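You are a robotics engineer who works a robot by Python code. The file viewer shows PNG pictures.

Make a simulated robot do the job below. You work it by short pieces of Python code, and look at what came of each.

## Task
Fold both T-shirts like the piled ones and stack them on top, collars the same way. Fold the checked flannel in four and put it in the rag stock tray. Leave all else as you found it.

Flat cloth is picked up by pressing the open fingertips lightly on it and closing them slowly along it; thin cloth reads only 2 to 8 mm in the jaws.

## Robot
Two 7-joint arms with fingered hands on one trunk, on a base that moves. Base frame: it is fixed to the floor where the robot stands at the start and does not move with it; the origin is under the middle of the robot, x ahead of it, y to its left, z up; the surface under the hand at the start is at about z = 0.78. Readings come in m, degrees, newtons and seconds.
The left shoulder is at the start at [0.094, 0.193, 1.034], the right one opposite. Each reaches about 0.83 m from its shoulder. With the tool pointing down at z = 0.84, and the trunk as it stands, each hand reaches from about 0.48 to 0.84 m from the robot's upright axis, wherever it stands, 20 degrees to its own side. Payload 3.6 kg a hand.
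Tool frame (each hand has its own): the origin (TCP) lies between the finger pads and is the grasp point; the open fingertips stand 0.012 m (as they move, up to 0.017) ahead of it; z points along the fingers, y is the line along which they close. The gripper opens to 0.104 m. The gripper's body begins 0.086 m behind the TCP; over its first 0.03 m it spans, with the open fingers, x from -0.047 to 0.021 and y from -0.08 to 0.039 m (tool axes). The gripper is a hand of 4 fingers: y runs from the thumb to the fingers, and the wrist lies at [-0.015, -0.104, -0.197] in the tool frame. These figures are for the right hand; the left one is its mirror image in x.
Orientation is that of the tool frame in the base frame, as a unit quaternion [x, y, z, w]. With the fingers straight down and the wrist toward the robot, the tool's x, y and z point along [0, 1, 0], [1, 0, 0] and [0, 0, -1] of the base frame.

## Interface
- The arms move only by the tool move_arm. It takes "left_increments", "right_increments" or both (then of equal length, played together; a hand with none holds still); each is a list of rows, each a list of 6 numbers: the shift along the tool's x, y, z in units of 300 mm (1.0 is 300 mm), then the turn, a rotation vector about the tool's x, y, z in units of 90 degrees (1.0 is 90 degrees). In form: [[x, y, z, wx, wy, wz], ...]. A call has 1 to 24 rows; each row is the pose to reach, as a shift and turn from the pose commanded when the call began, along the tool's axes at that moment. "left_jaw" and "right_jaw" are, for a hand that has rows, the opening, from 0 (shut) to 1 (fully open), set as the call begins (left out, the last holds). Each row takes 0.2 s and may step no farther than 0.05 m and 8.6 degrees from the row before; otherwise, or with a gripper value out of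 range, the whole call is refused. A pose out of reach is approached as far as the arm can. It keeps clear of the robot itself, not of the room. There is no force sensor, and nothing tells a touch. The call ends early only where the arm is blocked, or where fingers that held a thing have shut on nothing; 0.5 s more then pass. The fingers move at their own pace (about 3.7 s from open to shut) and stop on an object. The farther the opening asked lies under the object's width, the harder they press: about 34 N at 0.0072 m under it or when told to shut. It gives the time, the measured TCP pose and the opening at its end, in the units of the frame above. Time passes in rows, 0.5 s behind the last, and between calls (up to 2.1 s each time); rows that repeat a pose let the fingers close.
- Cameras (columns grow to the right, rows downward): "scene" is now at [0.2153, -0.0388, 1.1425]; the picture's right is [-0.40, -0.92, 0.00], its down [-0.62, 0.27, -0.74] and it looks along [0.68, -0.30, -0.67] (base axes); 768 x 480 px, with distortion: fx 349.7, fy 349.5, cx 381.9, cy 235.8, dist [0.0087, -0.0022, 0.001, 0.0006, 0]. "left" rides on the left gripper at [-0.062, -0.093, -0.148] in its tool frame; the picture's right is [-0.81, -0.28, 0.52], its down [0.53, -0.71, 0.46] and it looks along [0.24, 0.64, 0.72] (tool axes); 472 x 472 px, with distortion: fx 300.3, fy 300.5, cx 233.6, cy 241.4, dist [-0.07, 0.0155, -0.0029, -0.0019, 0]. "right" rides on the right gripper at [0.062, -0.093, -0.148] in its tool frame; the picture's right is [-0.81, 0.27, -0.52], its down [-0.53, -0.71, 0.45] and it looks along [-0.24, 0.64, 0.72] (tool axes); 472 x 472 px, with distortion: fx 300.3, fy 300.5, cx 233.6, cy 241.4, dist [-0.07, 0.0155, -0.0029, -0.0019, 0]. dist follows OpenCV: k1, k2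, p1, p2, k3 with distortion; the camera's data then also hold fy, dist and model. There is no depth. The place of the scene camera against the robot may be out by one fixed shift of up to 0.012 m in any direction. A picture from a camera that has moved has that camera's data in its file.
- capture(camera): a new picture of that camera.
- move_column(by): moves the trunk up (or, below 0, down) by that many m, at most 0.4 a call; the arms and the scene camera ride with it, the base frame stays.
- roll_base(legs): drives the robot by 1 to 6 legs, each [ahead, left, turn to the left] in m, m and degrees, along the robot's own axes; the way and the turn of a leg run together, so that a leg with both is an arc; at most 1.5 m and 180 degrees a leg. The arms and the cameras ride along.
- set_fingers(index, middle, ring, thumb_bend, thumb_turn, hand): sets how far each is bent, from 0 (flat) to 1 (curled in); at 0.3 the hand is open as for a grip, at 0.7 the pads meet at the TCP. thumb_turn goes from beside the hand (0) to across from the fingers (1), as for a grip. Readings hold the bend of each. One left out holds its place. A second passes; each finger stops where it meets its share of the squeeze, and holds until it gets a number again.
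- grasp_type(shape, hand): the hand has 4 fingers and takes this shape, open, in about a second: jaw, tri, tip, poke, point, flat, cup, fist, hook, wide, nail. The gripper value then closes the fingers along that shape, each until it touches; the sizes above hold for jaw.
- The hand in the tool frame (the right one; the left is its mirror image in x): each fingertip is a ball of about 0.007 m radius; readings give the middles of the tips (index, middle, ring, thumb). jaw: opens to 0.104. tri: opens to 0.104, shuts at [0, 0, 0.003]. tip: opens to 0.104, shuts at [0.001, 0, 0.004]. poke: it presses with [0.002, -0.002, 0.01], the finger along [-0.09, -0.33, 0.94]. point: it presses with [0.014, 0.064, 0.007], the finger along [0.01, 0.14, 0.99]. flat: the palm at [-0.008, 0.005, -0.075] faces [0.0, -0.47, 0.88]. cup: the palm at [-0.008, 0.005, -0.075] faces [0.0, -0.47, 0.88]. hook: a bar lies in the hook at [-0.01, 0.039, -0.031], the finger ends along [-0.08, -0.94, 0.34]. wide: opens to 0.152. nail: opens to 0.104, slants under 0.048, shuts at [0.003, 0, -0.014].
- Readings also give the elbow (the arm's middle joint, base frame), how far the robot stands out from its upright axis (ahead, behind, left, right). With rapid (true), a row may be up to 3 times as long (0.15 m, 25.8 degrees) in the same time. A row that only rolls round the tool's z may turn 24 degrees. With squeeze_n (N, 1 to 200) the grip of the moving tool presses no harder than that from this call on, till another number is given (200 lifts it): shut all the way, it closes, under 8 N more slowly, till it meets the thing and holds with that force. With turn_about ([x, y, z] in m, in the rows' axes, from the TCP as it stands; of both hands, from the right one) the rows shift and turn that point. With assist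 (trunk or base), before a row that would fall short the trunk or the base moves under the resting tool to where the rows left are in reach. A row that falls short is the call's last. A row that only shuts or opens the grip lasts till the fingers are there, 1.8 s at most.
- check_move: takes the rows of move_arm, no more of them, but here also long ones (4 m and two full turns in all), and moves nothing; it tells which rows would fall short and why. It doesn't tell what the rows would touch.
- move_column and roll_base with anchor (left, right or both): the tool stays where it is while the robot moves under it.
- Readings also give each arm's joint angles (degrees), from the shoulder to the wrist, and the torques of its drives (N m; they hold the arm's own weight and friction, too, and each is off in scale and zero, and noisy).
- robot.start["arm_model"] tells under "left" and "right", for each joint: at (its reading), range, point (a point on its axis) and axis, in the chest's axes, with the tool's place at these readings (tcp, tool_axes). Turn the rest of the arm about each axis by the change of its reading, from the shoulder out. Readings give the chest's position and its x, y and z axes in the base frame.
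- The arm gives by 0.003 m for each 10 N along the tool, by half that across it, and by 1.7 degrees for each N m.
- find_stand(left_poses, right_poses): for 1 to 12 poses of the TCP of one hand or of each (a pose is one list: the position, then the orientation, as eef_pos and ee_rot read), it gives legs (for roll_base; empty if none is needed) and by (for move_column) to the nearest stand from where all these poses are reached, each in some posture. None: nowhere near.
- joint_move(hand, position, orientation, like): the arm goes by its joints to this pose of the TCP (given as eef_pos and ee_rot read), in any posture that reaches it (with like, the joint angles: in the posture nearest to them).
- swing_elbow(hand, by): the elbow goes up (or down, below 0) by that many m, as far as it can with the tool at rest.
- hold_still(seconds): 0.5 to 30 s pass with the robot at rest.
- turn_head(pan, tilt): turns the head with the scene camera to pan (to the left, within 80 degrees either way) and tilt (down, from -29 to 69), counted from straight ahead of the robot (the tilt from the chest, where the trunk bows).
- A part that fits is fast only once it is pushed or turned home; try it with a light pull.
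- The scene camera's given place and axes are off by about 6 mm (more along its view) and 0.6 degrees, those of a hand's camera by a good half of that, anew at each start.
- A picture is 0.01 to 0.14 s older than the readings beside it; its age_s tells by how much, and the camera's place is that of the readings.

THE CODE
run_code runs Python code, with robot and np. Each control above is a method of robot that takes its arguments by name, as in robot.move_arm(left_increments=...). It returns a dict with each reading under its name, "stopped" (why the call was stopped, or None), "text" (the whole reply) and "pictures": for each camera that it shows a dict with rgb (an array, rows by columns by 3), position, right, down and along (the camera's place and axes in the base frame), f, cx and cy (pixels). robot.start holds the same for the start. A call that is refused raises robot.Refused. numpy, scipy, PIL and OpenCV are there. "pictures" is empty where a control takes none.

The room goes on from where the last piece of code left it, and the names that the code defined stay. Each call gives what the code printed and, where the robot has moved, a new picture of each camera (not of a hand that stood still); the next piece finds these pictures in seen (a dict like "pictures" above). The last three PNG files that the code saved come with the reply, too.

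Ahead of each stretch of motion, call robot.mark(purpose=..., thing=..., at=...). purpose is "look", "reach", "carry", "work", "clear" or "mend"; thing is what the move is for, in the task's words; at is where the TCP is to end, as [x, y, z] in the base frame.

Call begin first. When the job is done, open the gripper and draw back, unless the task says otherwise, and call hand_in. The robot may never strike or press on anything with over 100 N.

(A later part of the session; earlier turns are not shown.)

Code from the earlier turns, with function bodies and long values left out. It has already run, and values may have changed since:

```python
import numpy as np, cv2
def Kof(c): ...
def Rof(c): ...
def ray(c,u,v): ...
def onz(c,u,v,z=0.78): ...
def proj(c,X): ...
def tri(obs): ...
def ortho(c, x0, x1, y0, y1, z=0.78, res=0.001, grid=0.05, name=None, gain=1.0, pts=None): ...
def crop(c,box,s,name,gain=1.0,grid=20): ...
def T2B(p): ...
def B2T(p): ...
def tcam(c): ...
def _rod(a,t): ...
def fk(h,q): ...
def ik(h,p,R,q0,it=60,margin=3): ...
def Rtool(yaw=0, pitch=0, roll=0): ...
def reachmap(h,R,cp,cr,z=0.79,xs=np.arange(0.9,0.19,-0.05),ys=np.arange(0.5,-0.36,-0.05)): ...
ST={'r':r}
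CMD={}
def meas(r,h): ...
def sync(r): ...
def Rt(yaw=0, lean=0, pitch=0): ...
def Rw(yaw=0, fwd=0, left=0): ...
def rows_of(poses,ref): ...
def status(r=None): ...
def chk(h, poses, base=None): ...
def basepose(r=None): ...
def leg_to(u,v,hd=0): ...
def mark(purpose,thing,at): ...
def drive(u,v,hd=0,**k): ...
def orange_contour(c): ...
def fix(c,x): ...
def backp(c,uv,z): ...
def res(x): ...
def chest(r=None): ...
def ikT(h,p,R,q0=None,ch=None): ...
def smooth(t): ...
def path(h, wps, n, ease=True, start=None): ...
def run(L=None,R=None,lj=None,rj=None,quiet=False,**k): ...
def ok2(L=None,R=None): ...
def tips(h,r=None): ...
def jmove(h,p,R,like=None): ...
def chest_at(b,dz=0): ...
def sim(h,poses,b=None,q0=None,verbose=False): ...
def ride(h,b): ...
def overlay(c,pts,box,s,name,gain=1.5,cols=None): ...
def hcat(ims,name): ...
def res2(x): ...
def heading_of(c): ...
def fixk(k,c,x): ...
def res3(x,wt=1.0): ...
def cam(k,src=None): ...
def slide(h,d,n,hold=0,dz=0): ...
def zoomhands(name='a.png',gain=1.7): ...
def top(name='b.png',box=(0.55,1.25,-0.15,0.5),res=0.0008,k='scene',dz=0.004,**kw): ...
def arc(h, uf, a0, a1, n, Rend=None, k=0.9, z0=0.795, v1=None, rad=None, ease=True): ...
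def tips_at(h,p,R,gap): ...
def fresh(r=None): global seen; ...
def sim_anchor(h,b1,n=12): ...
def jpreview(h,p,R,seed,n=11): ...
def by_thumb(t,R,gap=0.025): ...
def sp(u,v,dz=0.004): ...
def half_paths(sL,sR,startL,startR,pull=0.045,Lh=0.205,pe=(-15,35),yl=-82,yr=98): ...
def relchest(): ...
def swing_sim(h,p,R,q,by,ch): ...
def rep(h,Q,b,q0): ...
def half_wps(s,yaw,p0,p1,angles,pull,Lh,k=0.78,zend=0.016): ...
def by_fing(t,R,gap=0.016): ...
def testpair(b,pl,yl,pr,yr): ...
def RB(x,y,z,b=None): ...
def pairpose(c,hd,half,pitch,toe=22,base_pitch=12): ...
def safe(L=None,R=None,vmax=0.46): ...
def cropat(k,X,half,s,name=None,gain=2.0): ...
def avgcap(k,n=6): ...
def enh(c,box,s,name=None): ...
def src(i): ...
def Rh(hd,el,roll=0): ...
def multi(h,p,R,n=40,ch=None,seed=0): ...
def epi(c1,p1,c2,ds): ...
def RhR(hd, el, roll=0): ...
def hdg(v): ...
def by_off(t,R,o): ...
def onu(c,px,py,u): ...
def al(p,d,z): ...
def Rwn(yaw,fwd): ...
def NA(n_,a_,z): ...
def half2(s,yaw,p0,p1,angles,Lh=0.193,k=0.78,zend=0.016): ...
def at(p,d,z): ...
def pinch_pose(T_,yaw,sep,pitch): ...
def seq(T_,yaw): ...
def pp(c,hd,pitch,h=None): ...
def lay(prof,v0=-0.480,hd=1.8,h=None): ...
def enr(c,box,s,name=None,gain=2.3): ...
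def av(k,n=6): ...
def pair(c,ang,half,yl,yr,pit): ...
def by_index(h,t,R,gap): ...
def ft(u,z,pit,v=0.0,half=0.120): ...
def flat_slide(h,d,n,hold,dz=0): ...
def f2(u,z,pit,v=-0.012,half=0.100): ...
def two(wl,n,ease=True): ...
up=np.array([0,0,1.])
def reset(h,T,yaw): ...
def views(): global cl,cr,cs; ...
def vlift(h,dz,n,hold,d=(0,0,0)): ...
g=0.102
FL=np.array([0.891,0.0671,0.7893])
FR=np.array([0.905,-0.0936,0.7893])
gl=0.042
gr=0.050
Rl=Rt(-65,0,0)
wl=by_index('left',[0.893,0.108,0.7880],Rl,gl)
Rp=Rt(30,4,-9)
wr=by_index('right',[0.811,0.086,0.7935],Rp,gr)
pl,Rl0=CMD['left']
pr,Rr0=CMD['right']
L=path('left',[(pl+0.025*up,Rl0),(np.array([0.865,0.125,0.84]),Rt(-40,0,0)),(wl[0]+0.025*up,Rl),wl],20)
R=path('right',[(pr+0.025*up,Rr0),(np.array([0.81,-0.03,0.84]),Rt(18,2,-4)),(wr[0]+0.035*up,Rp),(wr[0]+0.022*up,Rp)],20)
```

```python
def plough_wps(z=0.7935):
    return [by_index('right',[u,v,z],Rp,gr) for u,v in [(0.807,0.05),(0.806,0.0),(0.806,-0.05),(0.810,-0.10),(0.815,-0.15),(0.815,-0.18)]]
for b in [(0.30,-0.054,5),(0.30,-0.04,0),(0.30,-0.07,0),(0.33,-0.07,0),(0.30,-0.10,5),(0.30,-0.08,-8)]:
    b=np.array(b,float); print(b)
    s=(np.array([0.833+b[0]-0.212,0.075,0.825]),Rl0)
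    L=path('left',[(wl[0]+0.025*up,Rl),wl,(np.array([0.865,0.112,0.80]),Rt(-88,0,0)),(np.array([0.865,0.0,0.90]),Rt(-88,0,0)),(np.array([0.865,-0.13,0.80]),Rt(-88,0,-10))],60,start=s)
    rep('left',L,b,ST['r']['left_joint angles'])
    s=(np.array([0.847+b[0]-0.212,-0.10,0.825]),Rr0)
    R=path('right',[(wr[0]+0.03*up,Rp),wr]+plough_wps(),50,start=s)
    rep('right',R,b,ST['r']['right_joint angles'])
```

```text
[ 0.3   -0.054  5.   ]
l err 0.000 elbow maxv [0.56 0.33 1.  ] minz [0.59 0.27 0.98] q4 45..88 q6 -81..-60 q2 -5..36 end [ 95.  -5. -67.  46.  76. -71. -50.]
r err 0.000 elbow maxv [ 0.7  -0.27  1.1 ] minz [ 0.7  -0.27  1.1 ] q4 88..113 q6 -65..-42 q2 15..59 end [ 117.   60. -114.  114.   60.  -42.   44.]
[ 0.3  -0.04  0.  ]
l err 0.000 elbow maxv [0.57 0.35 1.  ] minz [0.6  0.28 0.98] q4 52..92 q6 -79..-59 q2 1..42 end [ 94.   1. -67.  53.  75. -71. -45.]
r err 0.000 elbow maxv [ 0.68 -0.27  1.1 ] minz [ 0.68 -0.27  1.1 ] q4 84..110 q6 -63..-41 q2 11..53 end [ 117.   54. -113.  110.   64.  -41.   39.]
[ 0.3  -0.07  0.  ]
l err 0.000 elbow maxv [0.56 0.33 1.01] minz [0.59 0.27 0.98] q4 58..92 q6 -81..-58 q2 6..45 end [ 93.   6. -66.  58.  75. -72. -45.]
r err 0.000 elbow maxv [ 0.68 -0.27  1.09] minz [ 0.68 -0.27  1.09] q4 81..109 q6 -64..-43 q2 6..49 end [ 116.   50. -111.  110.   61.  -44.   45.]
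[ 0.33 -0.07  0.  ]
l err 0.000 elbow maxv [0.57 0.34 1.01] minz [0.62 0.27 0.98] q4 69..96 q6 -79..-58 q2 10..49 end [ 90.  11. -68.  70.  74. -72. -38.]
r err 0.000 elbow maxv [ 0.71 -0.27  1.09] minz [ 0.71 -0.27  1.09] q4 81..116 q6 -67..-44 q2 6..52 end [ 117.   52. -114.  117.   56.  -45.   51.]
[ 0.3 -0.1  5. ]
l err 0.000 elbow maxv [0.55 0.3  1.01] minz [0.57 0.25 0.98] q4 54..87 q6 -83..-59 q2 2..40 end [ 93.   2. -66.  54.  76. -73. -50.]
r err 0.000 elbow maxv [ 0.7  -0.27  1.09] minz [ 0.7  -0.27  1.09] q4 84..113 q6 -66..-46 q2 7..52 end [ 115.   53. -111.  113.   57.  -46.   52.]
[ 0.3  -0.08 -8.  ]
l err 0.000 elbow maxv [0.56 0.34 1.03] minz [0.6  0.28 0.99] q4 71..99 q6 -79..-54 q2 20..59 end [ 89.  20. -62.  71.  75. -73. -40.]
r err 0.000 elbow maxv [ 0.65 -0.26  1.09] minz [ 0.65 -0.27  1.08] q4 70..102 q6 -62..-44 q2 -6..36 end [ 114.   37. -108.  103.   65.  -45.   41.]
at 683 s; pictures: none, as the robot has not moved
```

```python
L=path('left',[(pl+0.025*up,Rl0),(np.array([0.850,0.112,0.838]),Rt(-28,0,0))],8)
R=path('right',[(pr+0.025*up,Rr0),(np.array([0.825,-0.075,0.838]),Rt(12,2,-3))],8)
if safe(L,R):
    mark('reach','checked flannel: the folded-over hem strip',(0.785,0.068,0.80))
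    run(L,R,lj=gl/0.104,rj=gr/0.104,quiet=True)
    drive(0.30,-0.06,1,anchor='both')
L=path('left',[(wl[0]+0.030*up,Rl),(wl[0]+0.012*up,Rl),wl],14)
R=path('right',[(np.array([0.795,0.02,0.838]),Rt(26,3,-7)),(wr[0]+0.030*up,Rp),(wr[0]+0.020*up,Rp)],14)
if safe(L,R):
    run(L,R)
print(tips('left').round(4),tips('right').round(4))
views()
```

```text
t 689.3 stopped None base [ 0.3018 -0.0597] 1.4 chest z 1.1606
left [0.8522 0.1128 0.8377] err [0. 0. 0.] ang 0.0 gap 0.042 elbow [0.54 0.35 1.  ] q [73.8, 46.7, -49.9, 104.3, 51.8, -64.4, 16.7]
right [ 0.8276 -0.0745  0.8372] err [0. 0. 0.] ang 0.0 gap 0.0493 elbow [ 0.66 -0.38  1.12] q [114.7, 31.4, -105.1, 108.0, 45.7, -63.4, 81.4]
t 692.6 stopped None base [ 0.3015 -0.0596] 1.4 chest z 1.1606
left [0.8859 0.1358 0.7935] err [-0.0007 -0.0001  0.0015] ang 0.4 gap 0.042 elbow [0.58 0.32 1.  ] q [79.4, 38.1, -49.4, 71.4, 85.0, -65.7, -50.2]
right [0.786  0.0654 0.8224] err [-0.0012  0.0004  0.0004] ang 0.3 gap 0.0493 elbow [ 0.69 -0.27  1.11] q [112.6, 10.2, -103.5, 92.8, 57.9, -59.0, 66.7]
[[0.8921 0.1078 0.7894]
 [0.907  0.115  0.79  ]
 [0.9232 0.1217 0.7933]
 [0.8731 0.1618 0.7896]] [[0.8093 0.0865 0.8131]
 [0.8183 0.0716 0.8125]
 [0.8279 0.0564 0.8143]
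 [0.7583 0.0485 0.8248]]
at 693 s; pictures: scene, right, left, a.png, b.png, c.png
```

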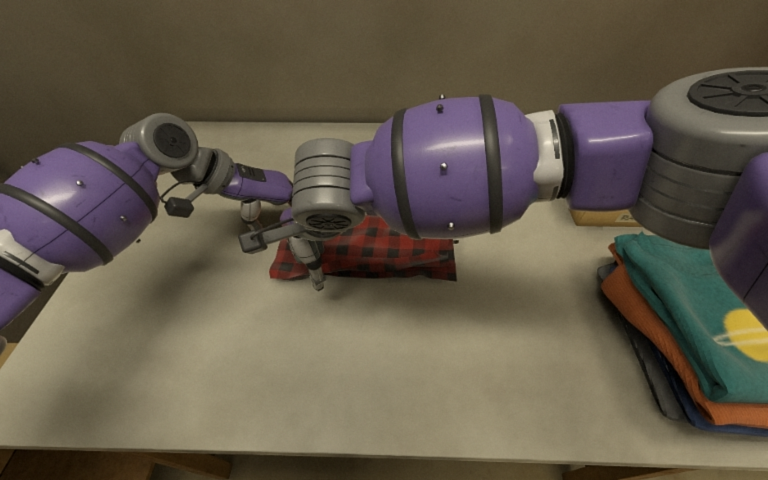

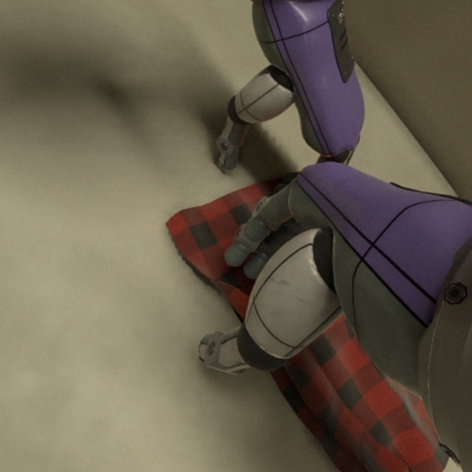

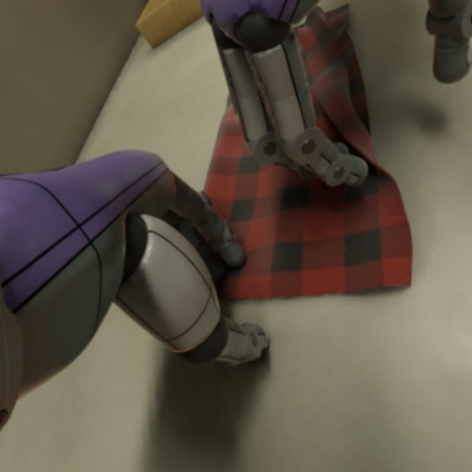

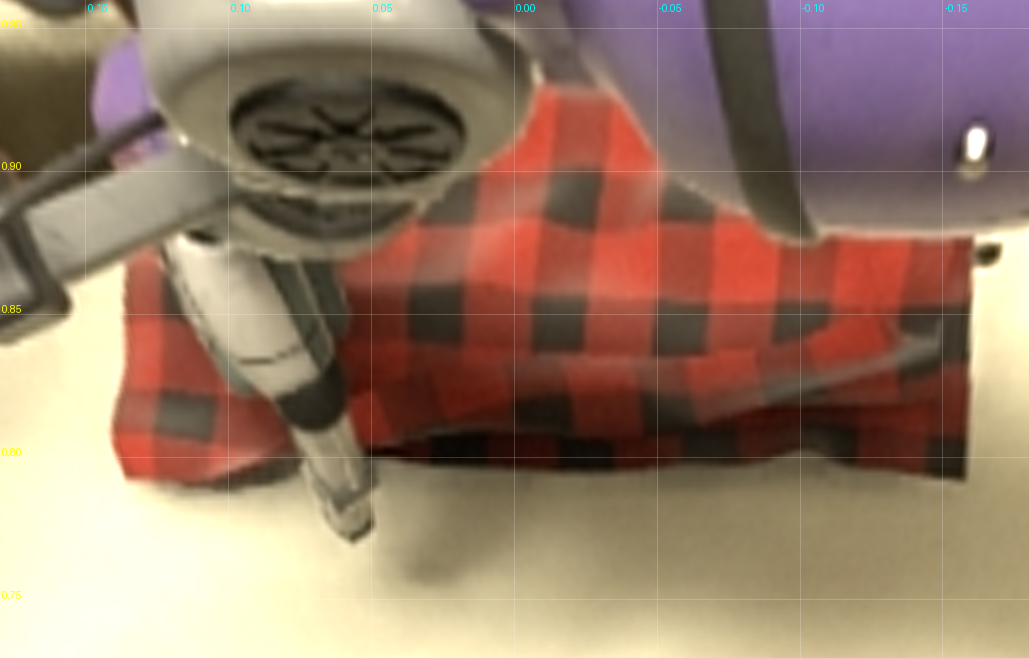

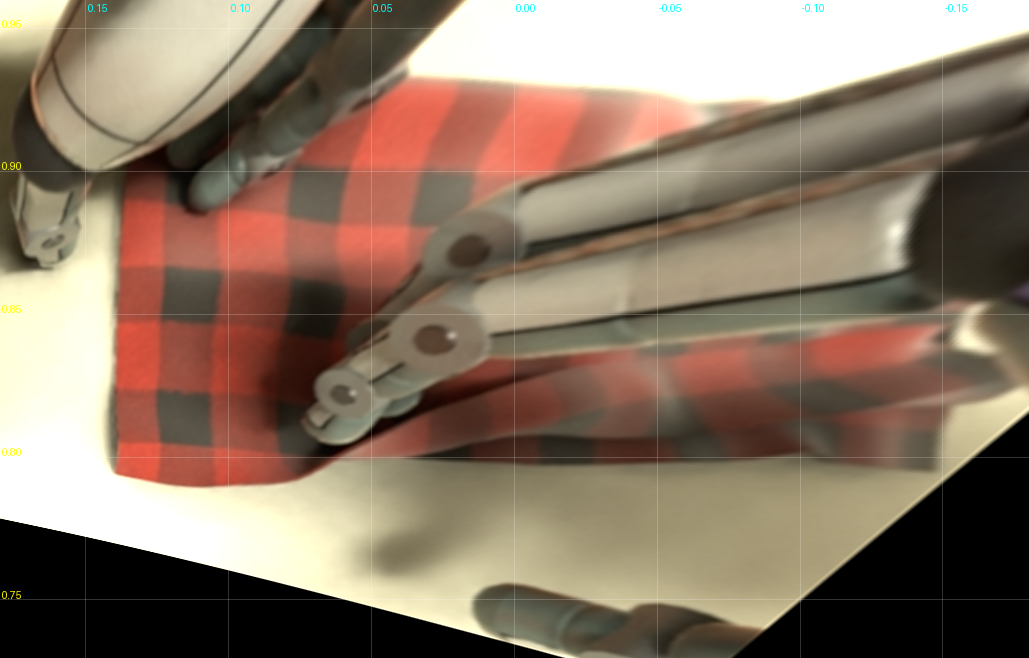

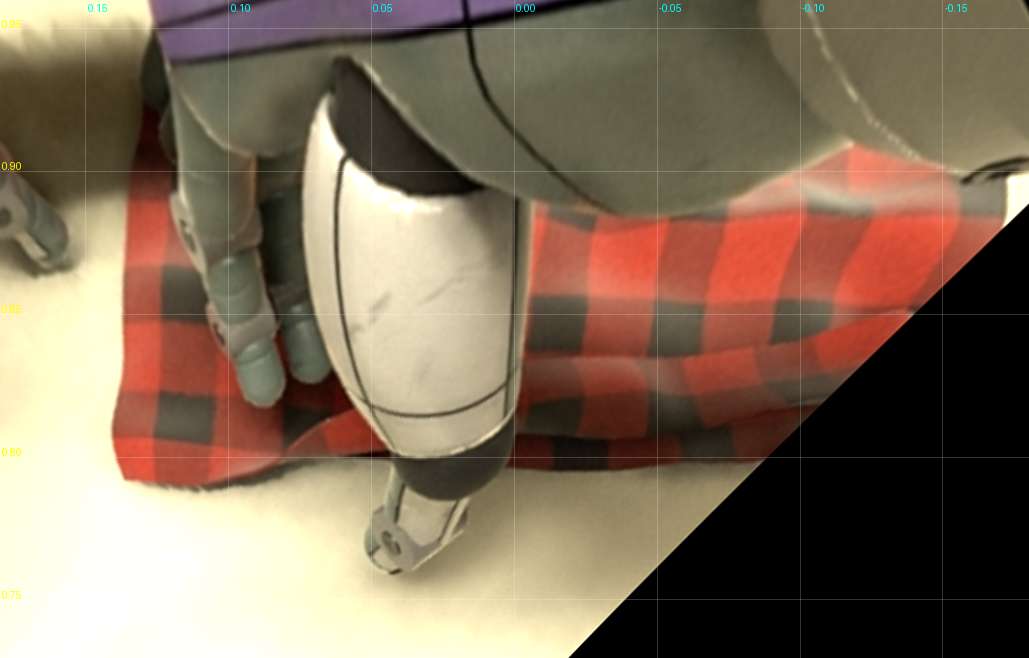

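```python
W=[by_index('right',[u,v,z],Rp,gr) for u,v,z in [(0.811,0.088,0.7965),(0.810,0.078,0.7935),(0.807,0.05,0.7932),(0.806,0.0,0.7932),(0.806,-0.03,0.7932)]]
R=path('right',W,14)
if safe(None,R):
    mark('work','checked flannel: sweep the hem strip open',W[-1][0])
    run(None,R)
print(tips('right').round(4))
cs=av('scene'); cl=av('left'); cr=av('right')
enr(cl,(200,0,472,320),3,'a.png',gain=1.9); enr(cr,(60,120,420,472),2.6,'b.png',gain=2.0)
ortho(cs,0.73,0.96,-0.18,0.18,z=0.787,res=0.00035,gain=2.0,name='c.png')
```

```text
t 695.9 stopped None base [ 0.3015 -0.0596] 1.4 chest z 1.1603
left [0.8859 0.1362 0.7934] err [-0.0007  0.0003  0.0014] ang 0.4 gap 0.0429 elbow [0.58 0.32 1.  ] q [79.4, 38.2, -49.4, 71.5, 85.0, -65.7, -50.2]
right [ 0.7815 -0.0505  0.802 ] err [-0.0007  0.0004  0.0003] ang 0.2 gap 0.0493 elbow [ 0.66 -0.37  1.11] q [112.8, 29.9, -107.9, 106.7, 53.6, -53.3, 64.0]
[[ 0.8048 -0.0295  0.7928]
 [ 0.8138 -0.0444  0.7922]
 [ 0.8233 -0.0597  0.794 ]
 [ 0.7537 -0.0675  0.8044]]
at 696 s; pictures: scene, right, a.png, b.png, c.png
```

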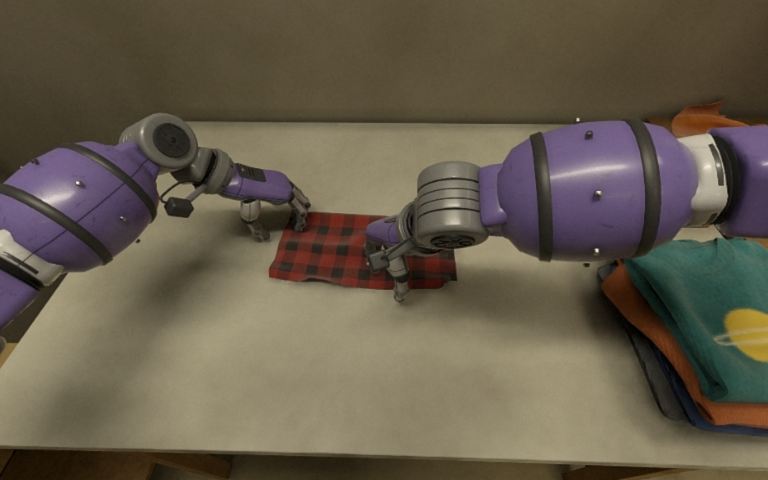

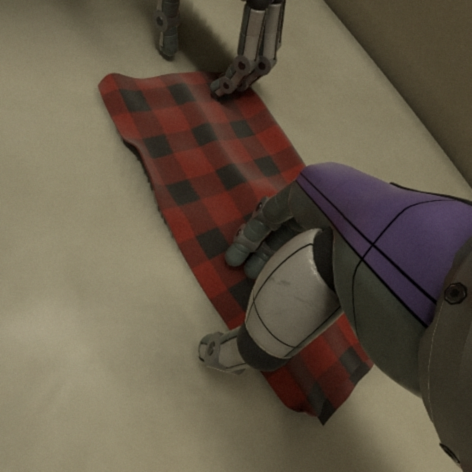

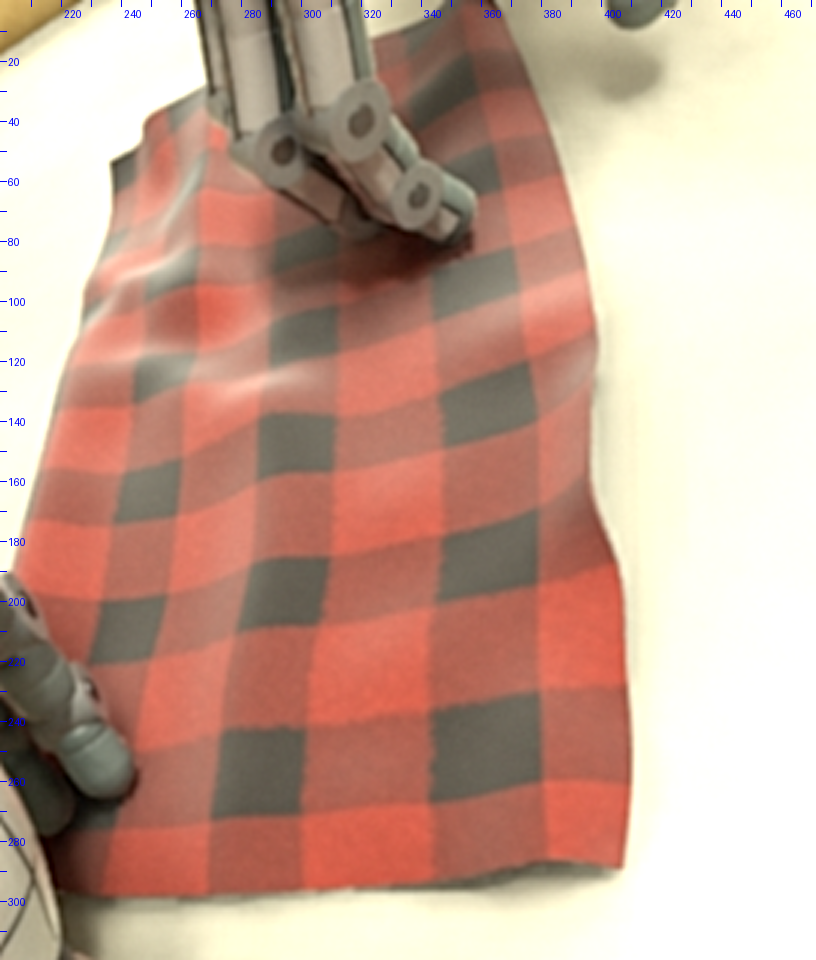

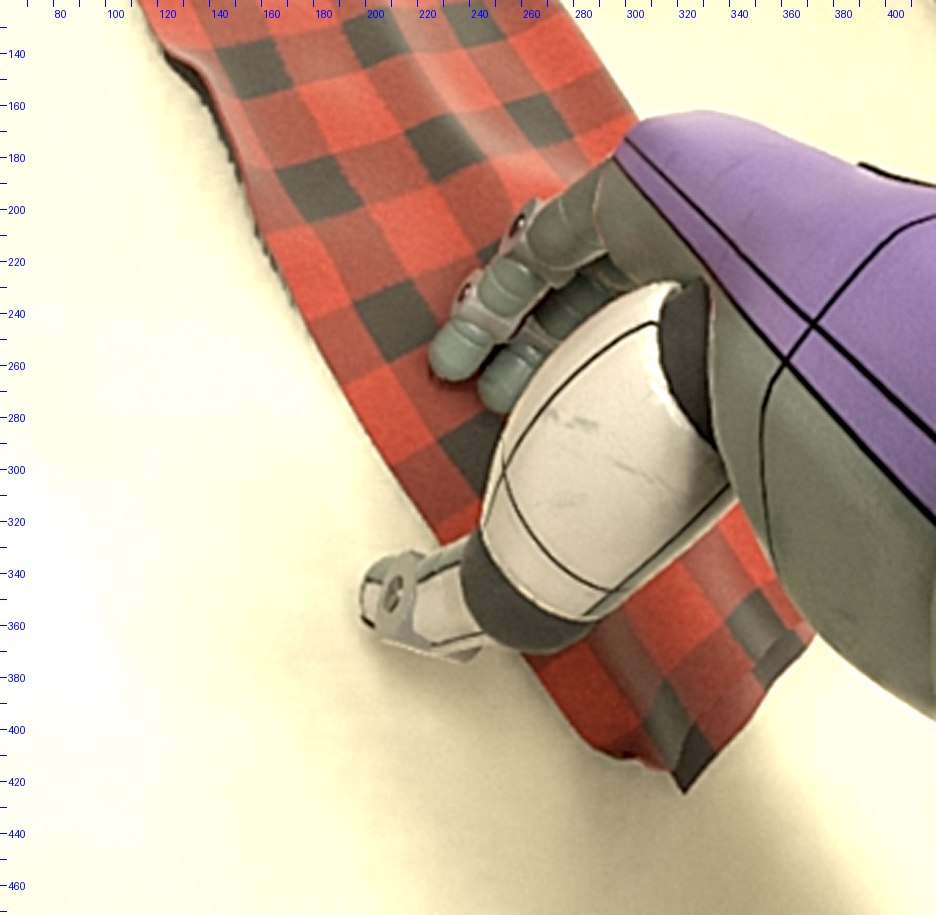

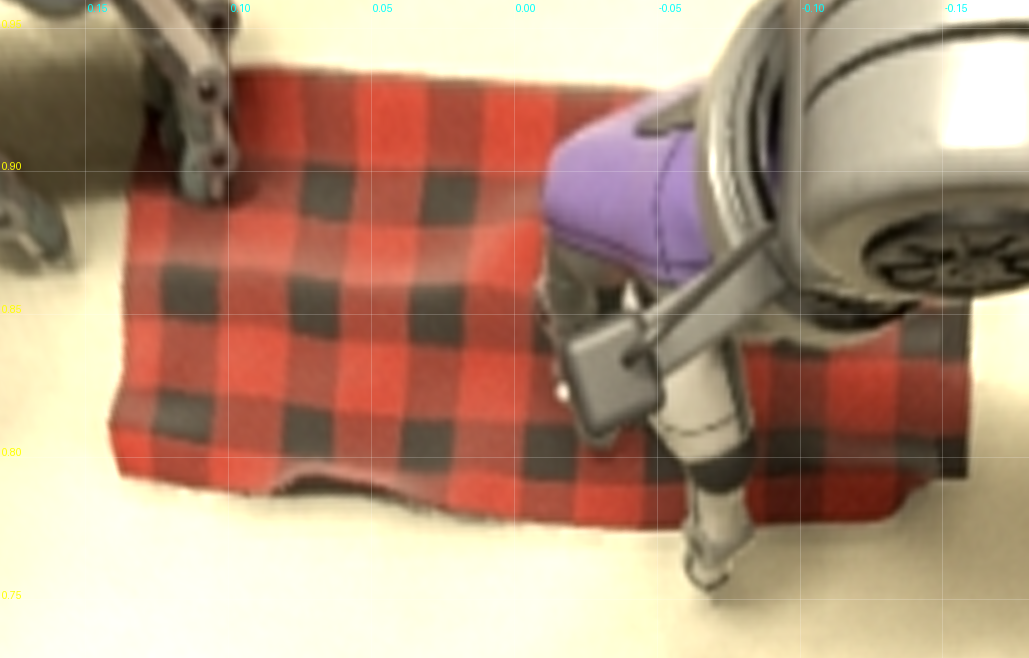

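```python
gp=0.040; Rg=Rt(88,2,0)
PG=np.array([0.860,0.1025,0.792])
print(tips_at('right',PG,Rg,gp).round(4))
pl,Rl=CMD['left']; pr,Rr=CMD['right']
R=path('right',[(pr+np.array([0,-0.004,0.03]),Rr),(np.array([0.825,-0.01,0.855]),Rt(60,2,-3)),(PG+np.array([0,-0.005,0.05]),Rg),(PG+0.030*up,Rg)],22)
L=path('left',[(pl+np.array([0,0.003,0.03]),Rl),(np.array([0.86,0.23,0.86]),Rt(-62,0,0)),(np.array([0.835,0.29,0.865]),Rt(-55,0,3))],14); L=L+[L[-1]]*8
ok=safe(L,R)
for h,Q in (('left',L),('right',R)):
    E,EL,q=sim(h,Q); print(h,EL[[0,5,10,15,21]].round(2),q[-1].round(0))
print(ok)
```

```text
[[0.8548 0.1297 0.7882]
 [0.8718 0.1291 0.7876]
 [0.8879 0.1285 0.7911]
 [0.859  0.0755 0.789 ]]
left [[0.58 0.32 1.  ]
 [0.56 0.34 1.02]
 [0.51 0.39 1.04]
 [0.49 0.4  1.05]
 [0.49 0.4  1.05]] [ 72.  61. -38.  81.  99. -68. -52.]
right [[ 0.66 -0.38  1.11]
 [ 0.66 -0.39  1.13]
 [ 0.67 -0.36  1.14]
 [ 0.69 -0.27  1.11]
 [ 0.68 -0.21  1.08]] [106.  -1. -92.  48. 109. -53. -48.]
True
at 696 s; pictures: scene
```

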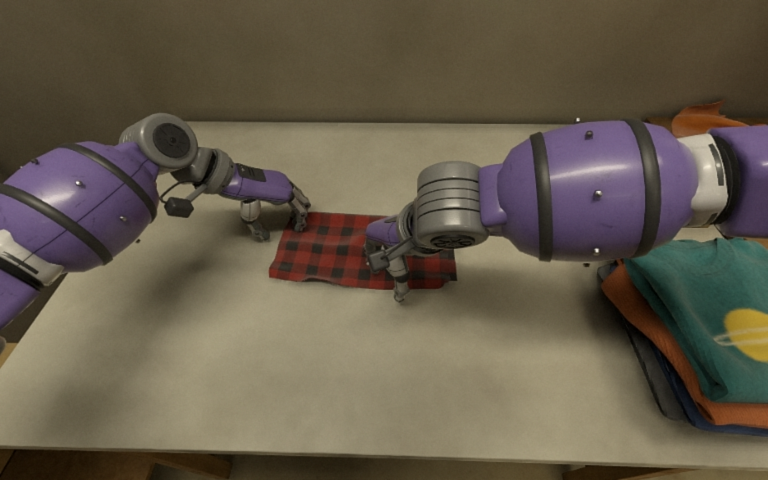

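```python
E,EL,q=sim('right',R)
F2=path('right',[(PG,Rg),(np.array([0.858,0.06,0.87]),Rt(88,2,8)),(np.array([0.856,-0.02,0.875]),Rt(88,2,16)),(np.array([0.853,-0.09,0.81]),Rt(88,2,25)),(np.array([0.853,-0.20,0.81]),Rt(88,2,0))],40,start=R[-1])
rep('right',F2,basepose(),q[-1])
if ok:
    mark('reach','checked flannel: left end, for the second fold',PG)
    run(L,R,rj=gp/0.104)
cs=av('scene'); cl=av('left'); cr=av('right')
ortho(cs,0.73,0.96,-0.18,0.18,z=0.785,res=0.00035,gain=2.0,name='a.png')
ortho(cr,0.73,0.96,-0.05,0.18,z=0.785,res=0.00035,gain=2.0,name='b.png',pts=tips_at('right',PG,Rg,gp))
ortho(cl,0.73,0.96,-0.18,0.18,z=0.785,res=0.00035,gain=2.0,name='c.png',pts=tips_at('right',PG,Rg,gp))
```

```text
r err 0.000 elbow maxv [ 0.68 -0.2   1.06] minz [ 0.62 -0.4   1.01] q4 42..75 q6 -61..-49 q2 -3..42 end [100.  43. -84.  74. 113. -62. -66.]
t 700.7 stopped None base [ 0.3015 -0.0596] 1.4 chest z 1.1601
left [0.8342 0.2904 0.8652] err [-0.0008  0.0004  0.0002] ang 0.3 gap 0.0429 elbow [0.49 0.41 1.05] q [72.1, 61.9, -38.4, 81.2, 99.6, -67.6, -52.4]
right [0.8585 0.1032 0.8223] err [-0.0015  0.0007  0.0003] ang 0.3 gap 0.0397 elbow [ 0.68 -0.21  1.07] q [105.0, -1.3, -90.3, 48.3, 106.9, -53.5, -46.7]
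at 701 s; pictures: scene, right, left, a.png, b.png, c.png
```

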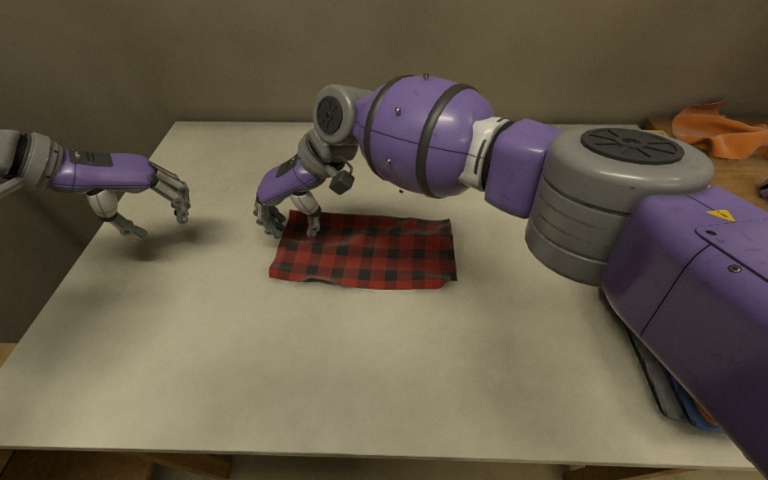

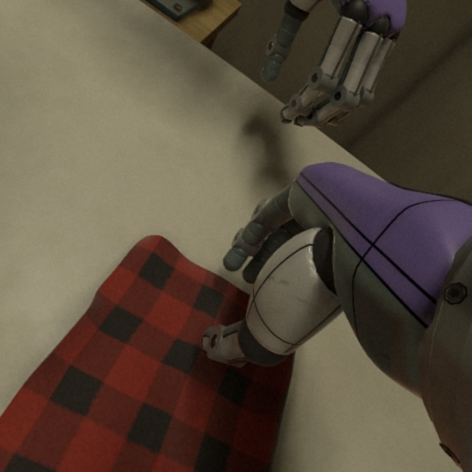

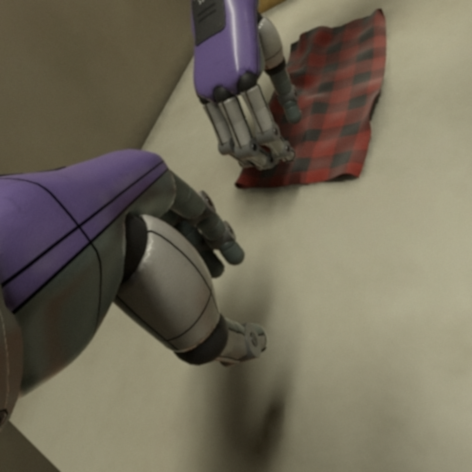

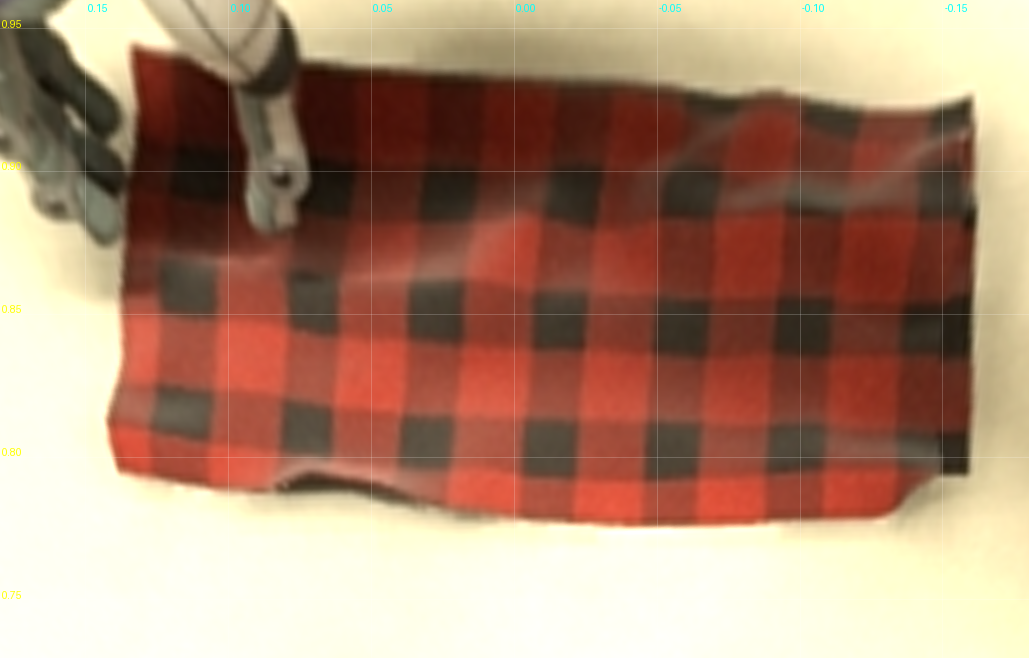

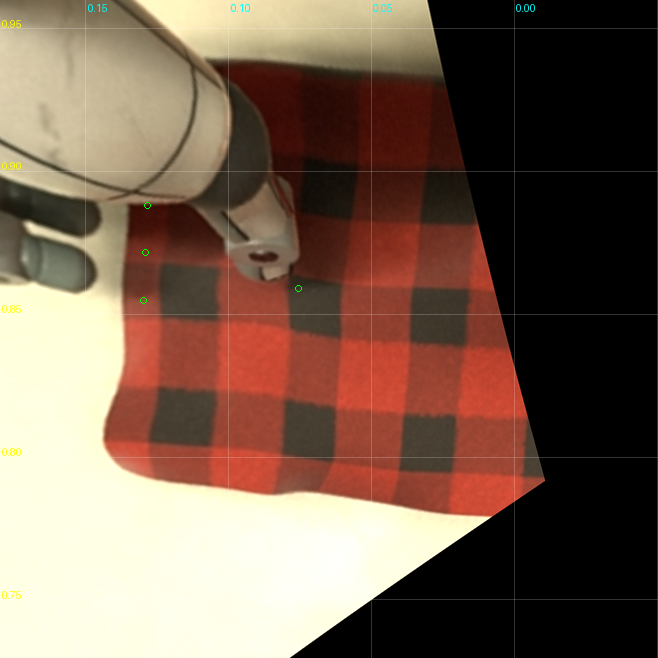

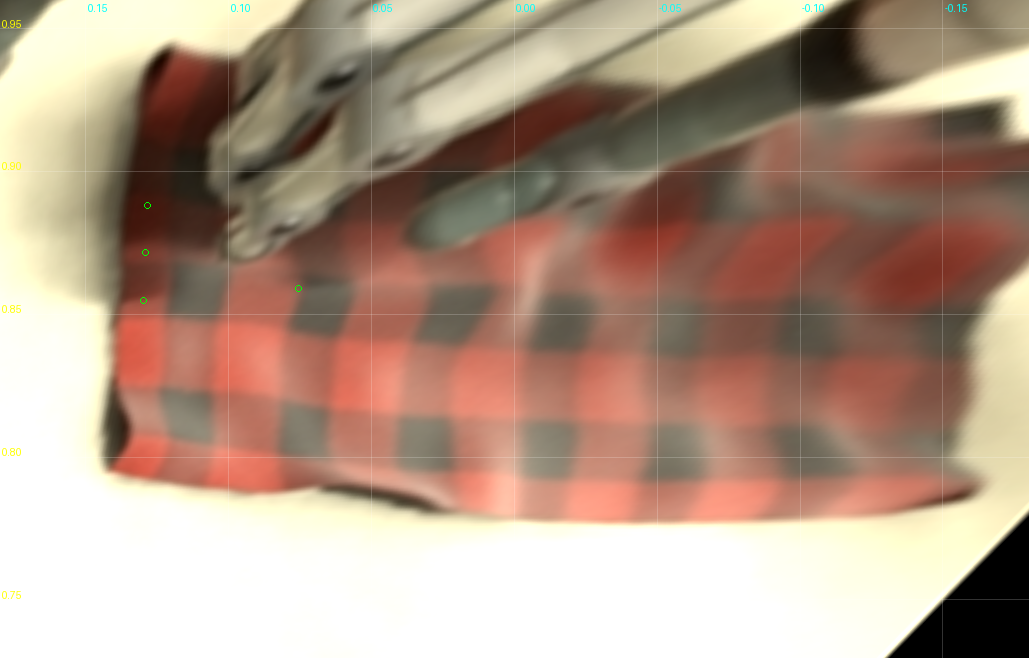

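```python
PG=np.array([0.862,0.0995,0.7912])
R=path('right',[(PG+0.012*up,Rg),(PG,Rg)],6)
if safe(None,R):
    run(None,R)
print(tips('right').round(4))
mark('reach','checked flannel: pinch the left end',PG)
run(None,slide('right',0.002,6,3),rj=0)
print(tips('right').round(4))
cs=av('scene'); cl=av('left'); cr=av('right')
enr(cs,(230,170,400,310),6,'a.png',gain=2.0); enr(cr,(60,170,360,472),3,'b.png',gain=2.2); enr(cl,(200,50,420,220),4.5,'c.png',gain=2.0)
```

```text
t 702.2 stopped None base [ 0.3015 -0.0596] 1.4 chest z 1.1602
left [0.8339 0.2903 0.8654] err [-0.0011  0.0003  0.0004] ang 0.3 gap 0.0429 elbow [0.49 0.41 1.05] q [72.1, 61.9, -38.4, 81.2, 99.6, -67.6, -52.4]
right [0.8612 0.1006 0.7937] err [-0.0008  0.0011  0.0025] ang 0.3 gap 0.0397 elbow [ 0.67 -0.2   1.06] q [101.6, -3.2, -89.2, 42.8, 106.7, -52.9, -51.7]
[[0.856  0.1278 0.7902]
 [0.8738 0.126  0.7894]
 [0.8896 0.1276 0.7915]
 [0.8597 0.0722 0.7908]]
t 706.2 stopped None base [ 0.3015 -0.0597] 1.4 chest z 1.1601
left [0.8339 0.2902 0.8654] err [-0.0011  0.0002  0.0004] ang 0.3 gap 0.0429 elbow [0.49 0.41 1.05] q [72.1, 61.9, -38.4, 81.2, 99.7, -67.6, -52.4]
right [0.8615 0.102  0.7938] err [-0.0005  0.0005  0.0026] ang 0.3 gap 0.0 elbow [ 0.67 -0.19  1.06] q [101.6, -3.6, -89.2, 42.5, 106.5, -52.9, -51.5]
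[[0.8556 0.1083 0.7898]
 [0.8728 0.1061 0.789 ]
 [0.8898 0.1007 0.793 ]
 [0.861  0.0936 0.791 ]]
at 706 s; pictures: scene, right, a.png, b.png, c.png
```

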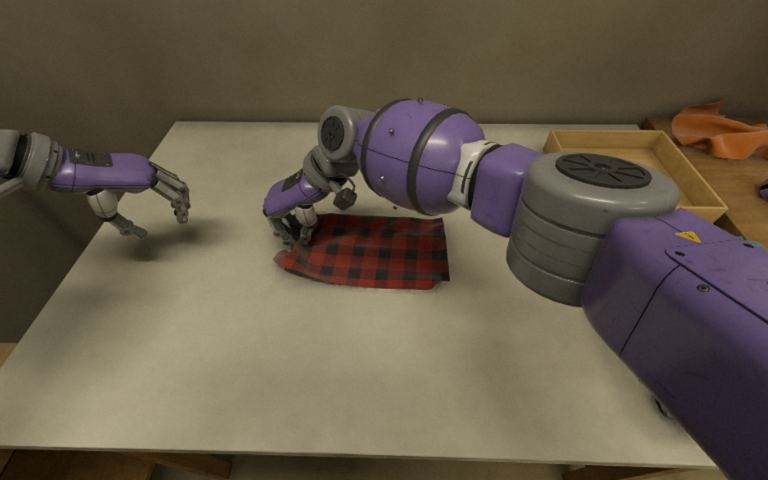

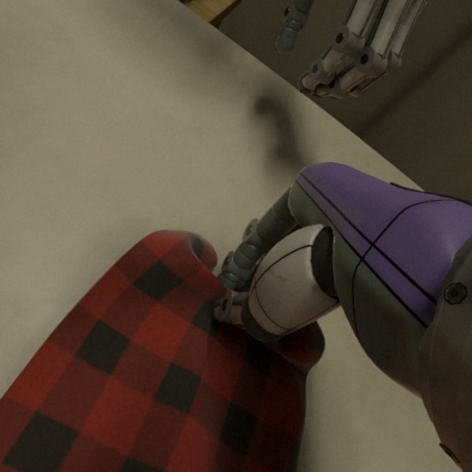

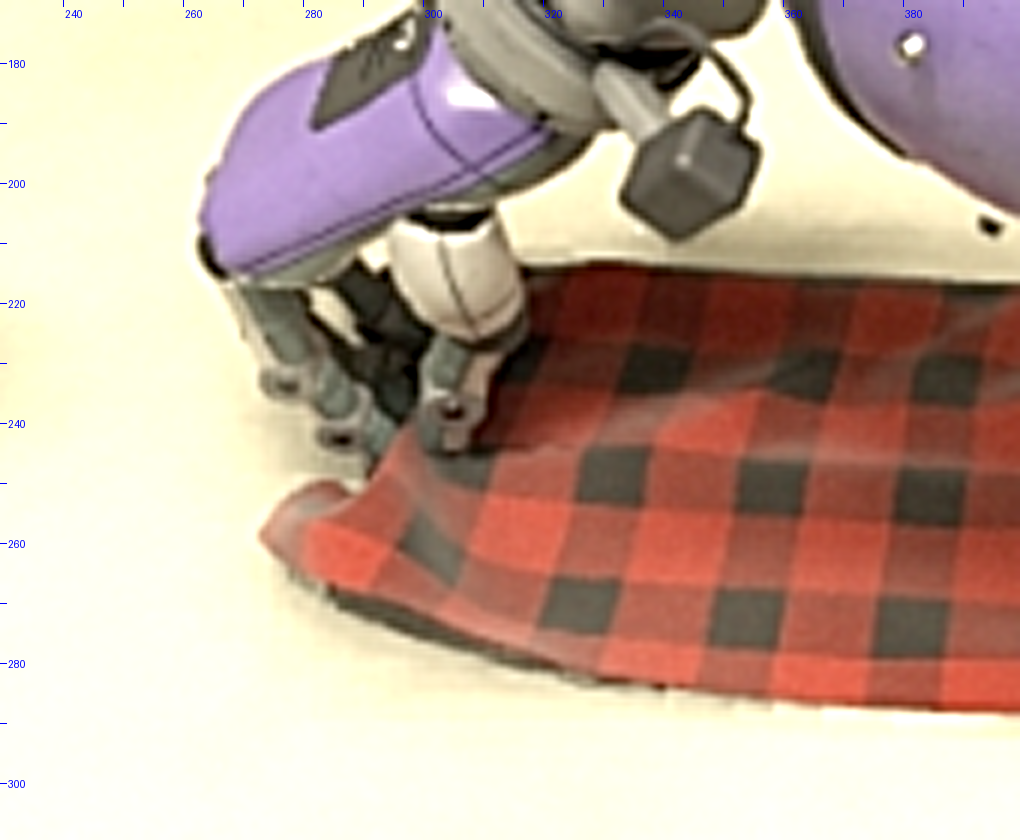

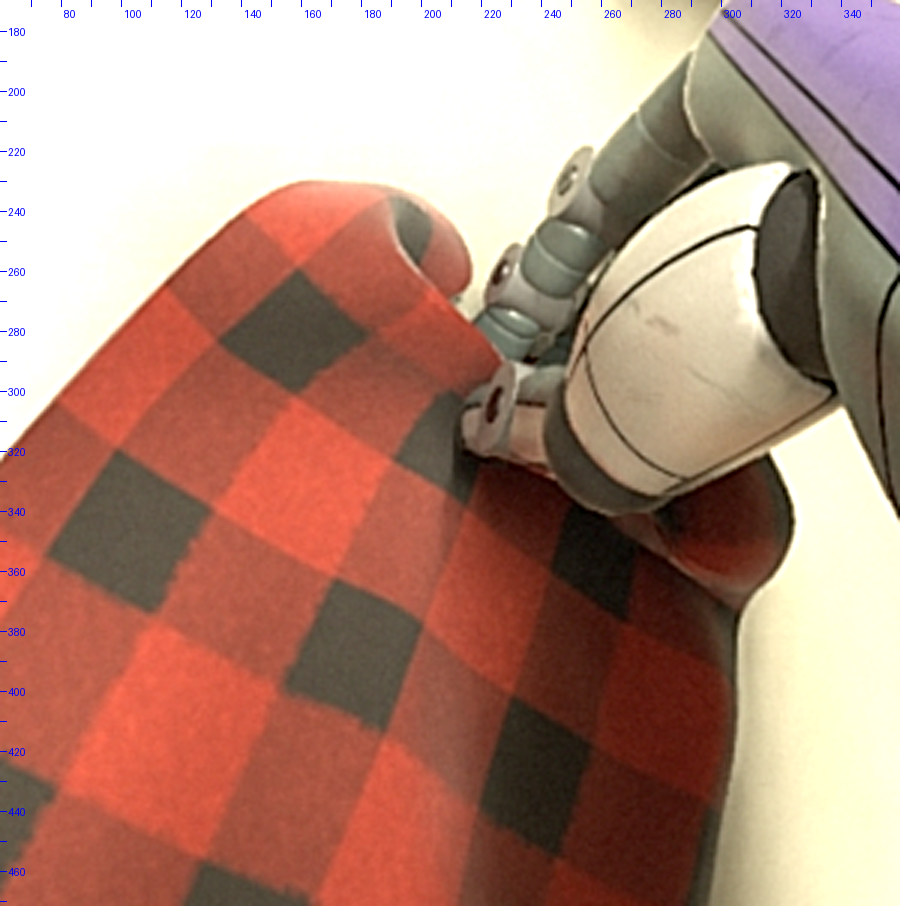

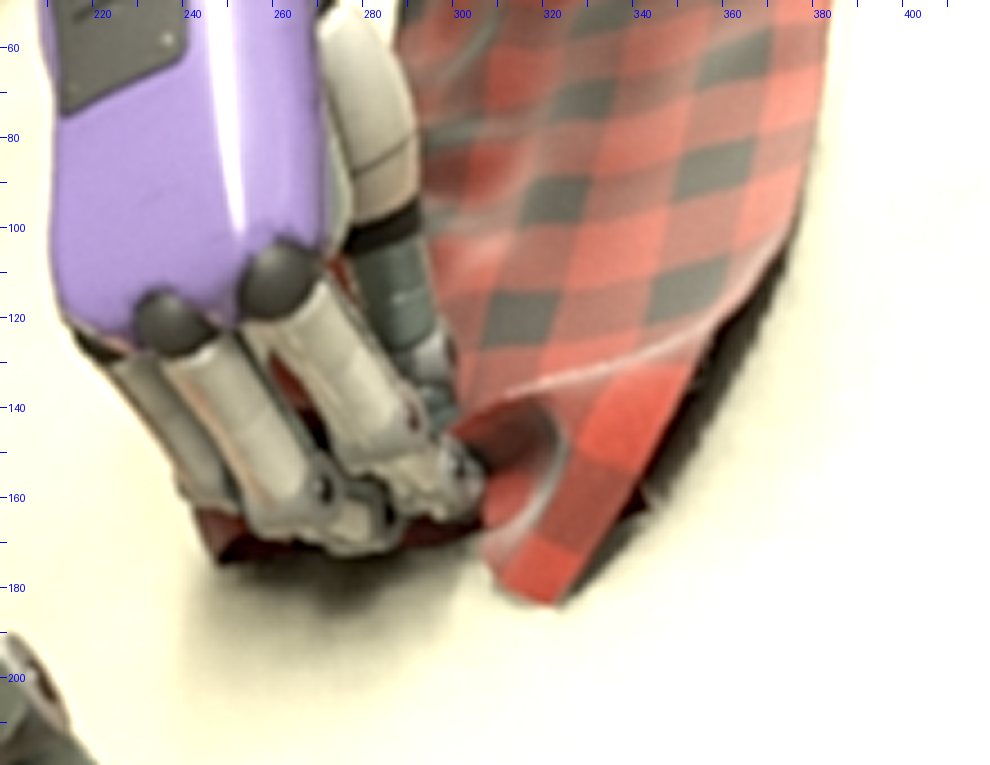

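```python
R=path('right',[(np.array([0.862,0.101,0.815]),Rg),(np.array([0.861,0.088,0.858]),Rt(88,2,5))],8)
if safe(None,R):
    mark('work','checked flannel: second fold, left end over to the right',(0.861,0.088,0.858))
    run(None,R)
cs=av('scene'); cl=av('left'); cr=av('right')
enr(cs,(230,150,470,310),4.5,'a.png',gain=2.0); enr(cr,(60,170,360,472),3,'b.png',gain=2.2); enr(cl,(180,0,420,220),4.2,'c.png',gain=2.2)
```

```text
t 708.3 stopped None base [ 0.3015 -0.0597] 1.4 chest z 1.1601
left [0.8342 0.2904 0.8651] err [-0.0008  0.0004  0.0001] ang 0.3 gap 0.0429 elbow [0.49 0.41 1.05] q [72.0, 61.9, -38.4, 81.2, 99.7, -67.6, -52.4]
right [0.86   0.0881 0.8581] err [-0.001   0.0001  0.0001] ang 0.3 gap 0.0 elbow [ 0.68 -0.25  1.08] q [106.5, 5.9, -87.6, 57.6, 108.9, -52.6, -46.0]
at 708 s; pictures: scene, right, a.png, b.png, c.png
```

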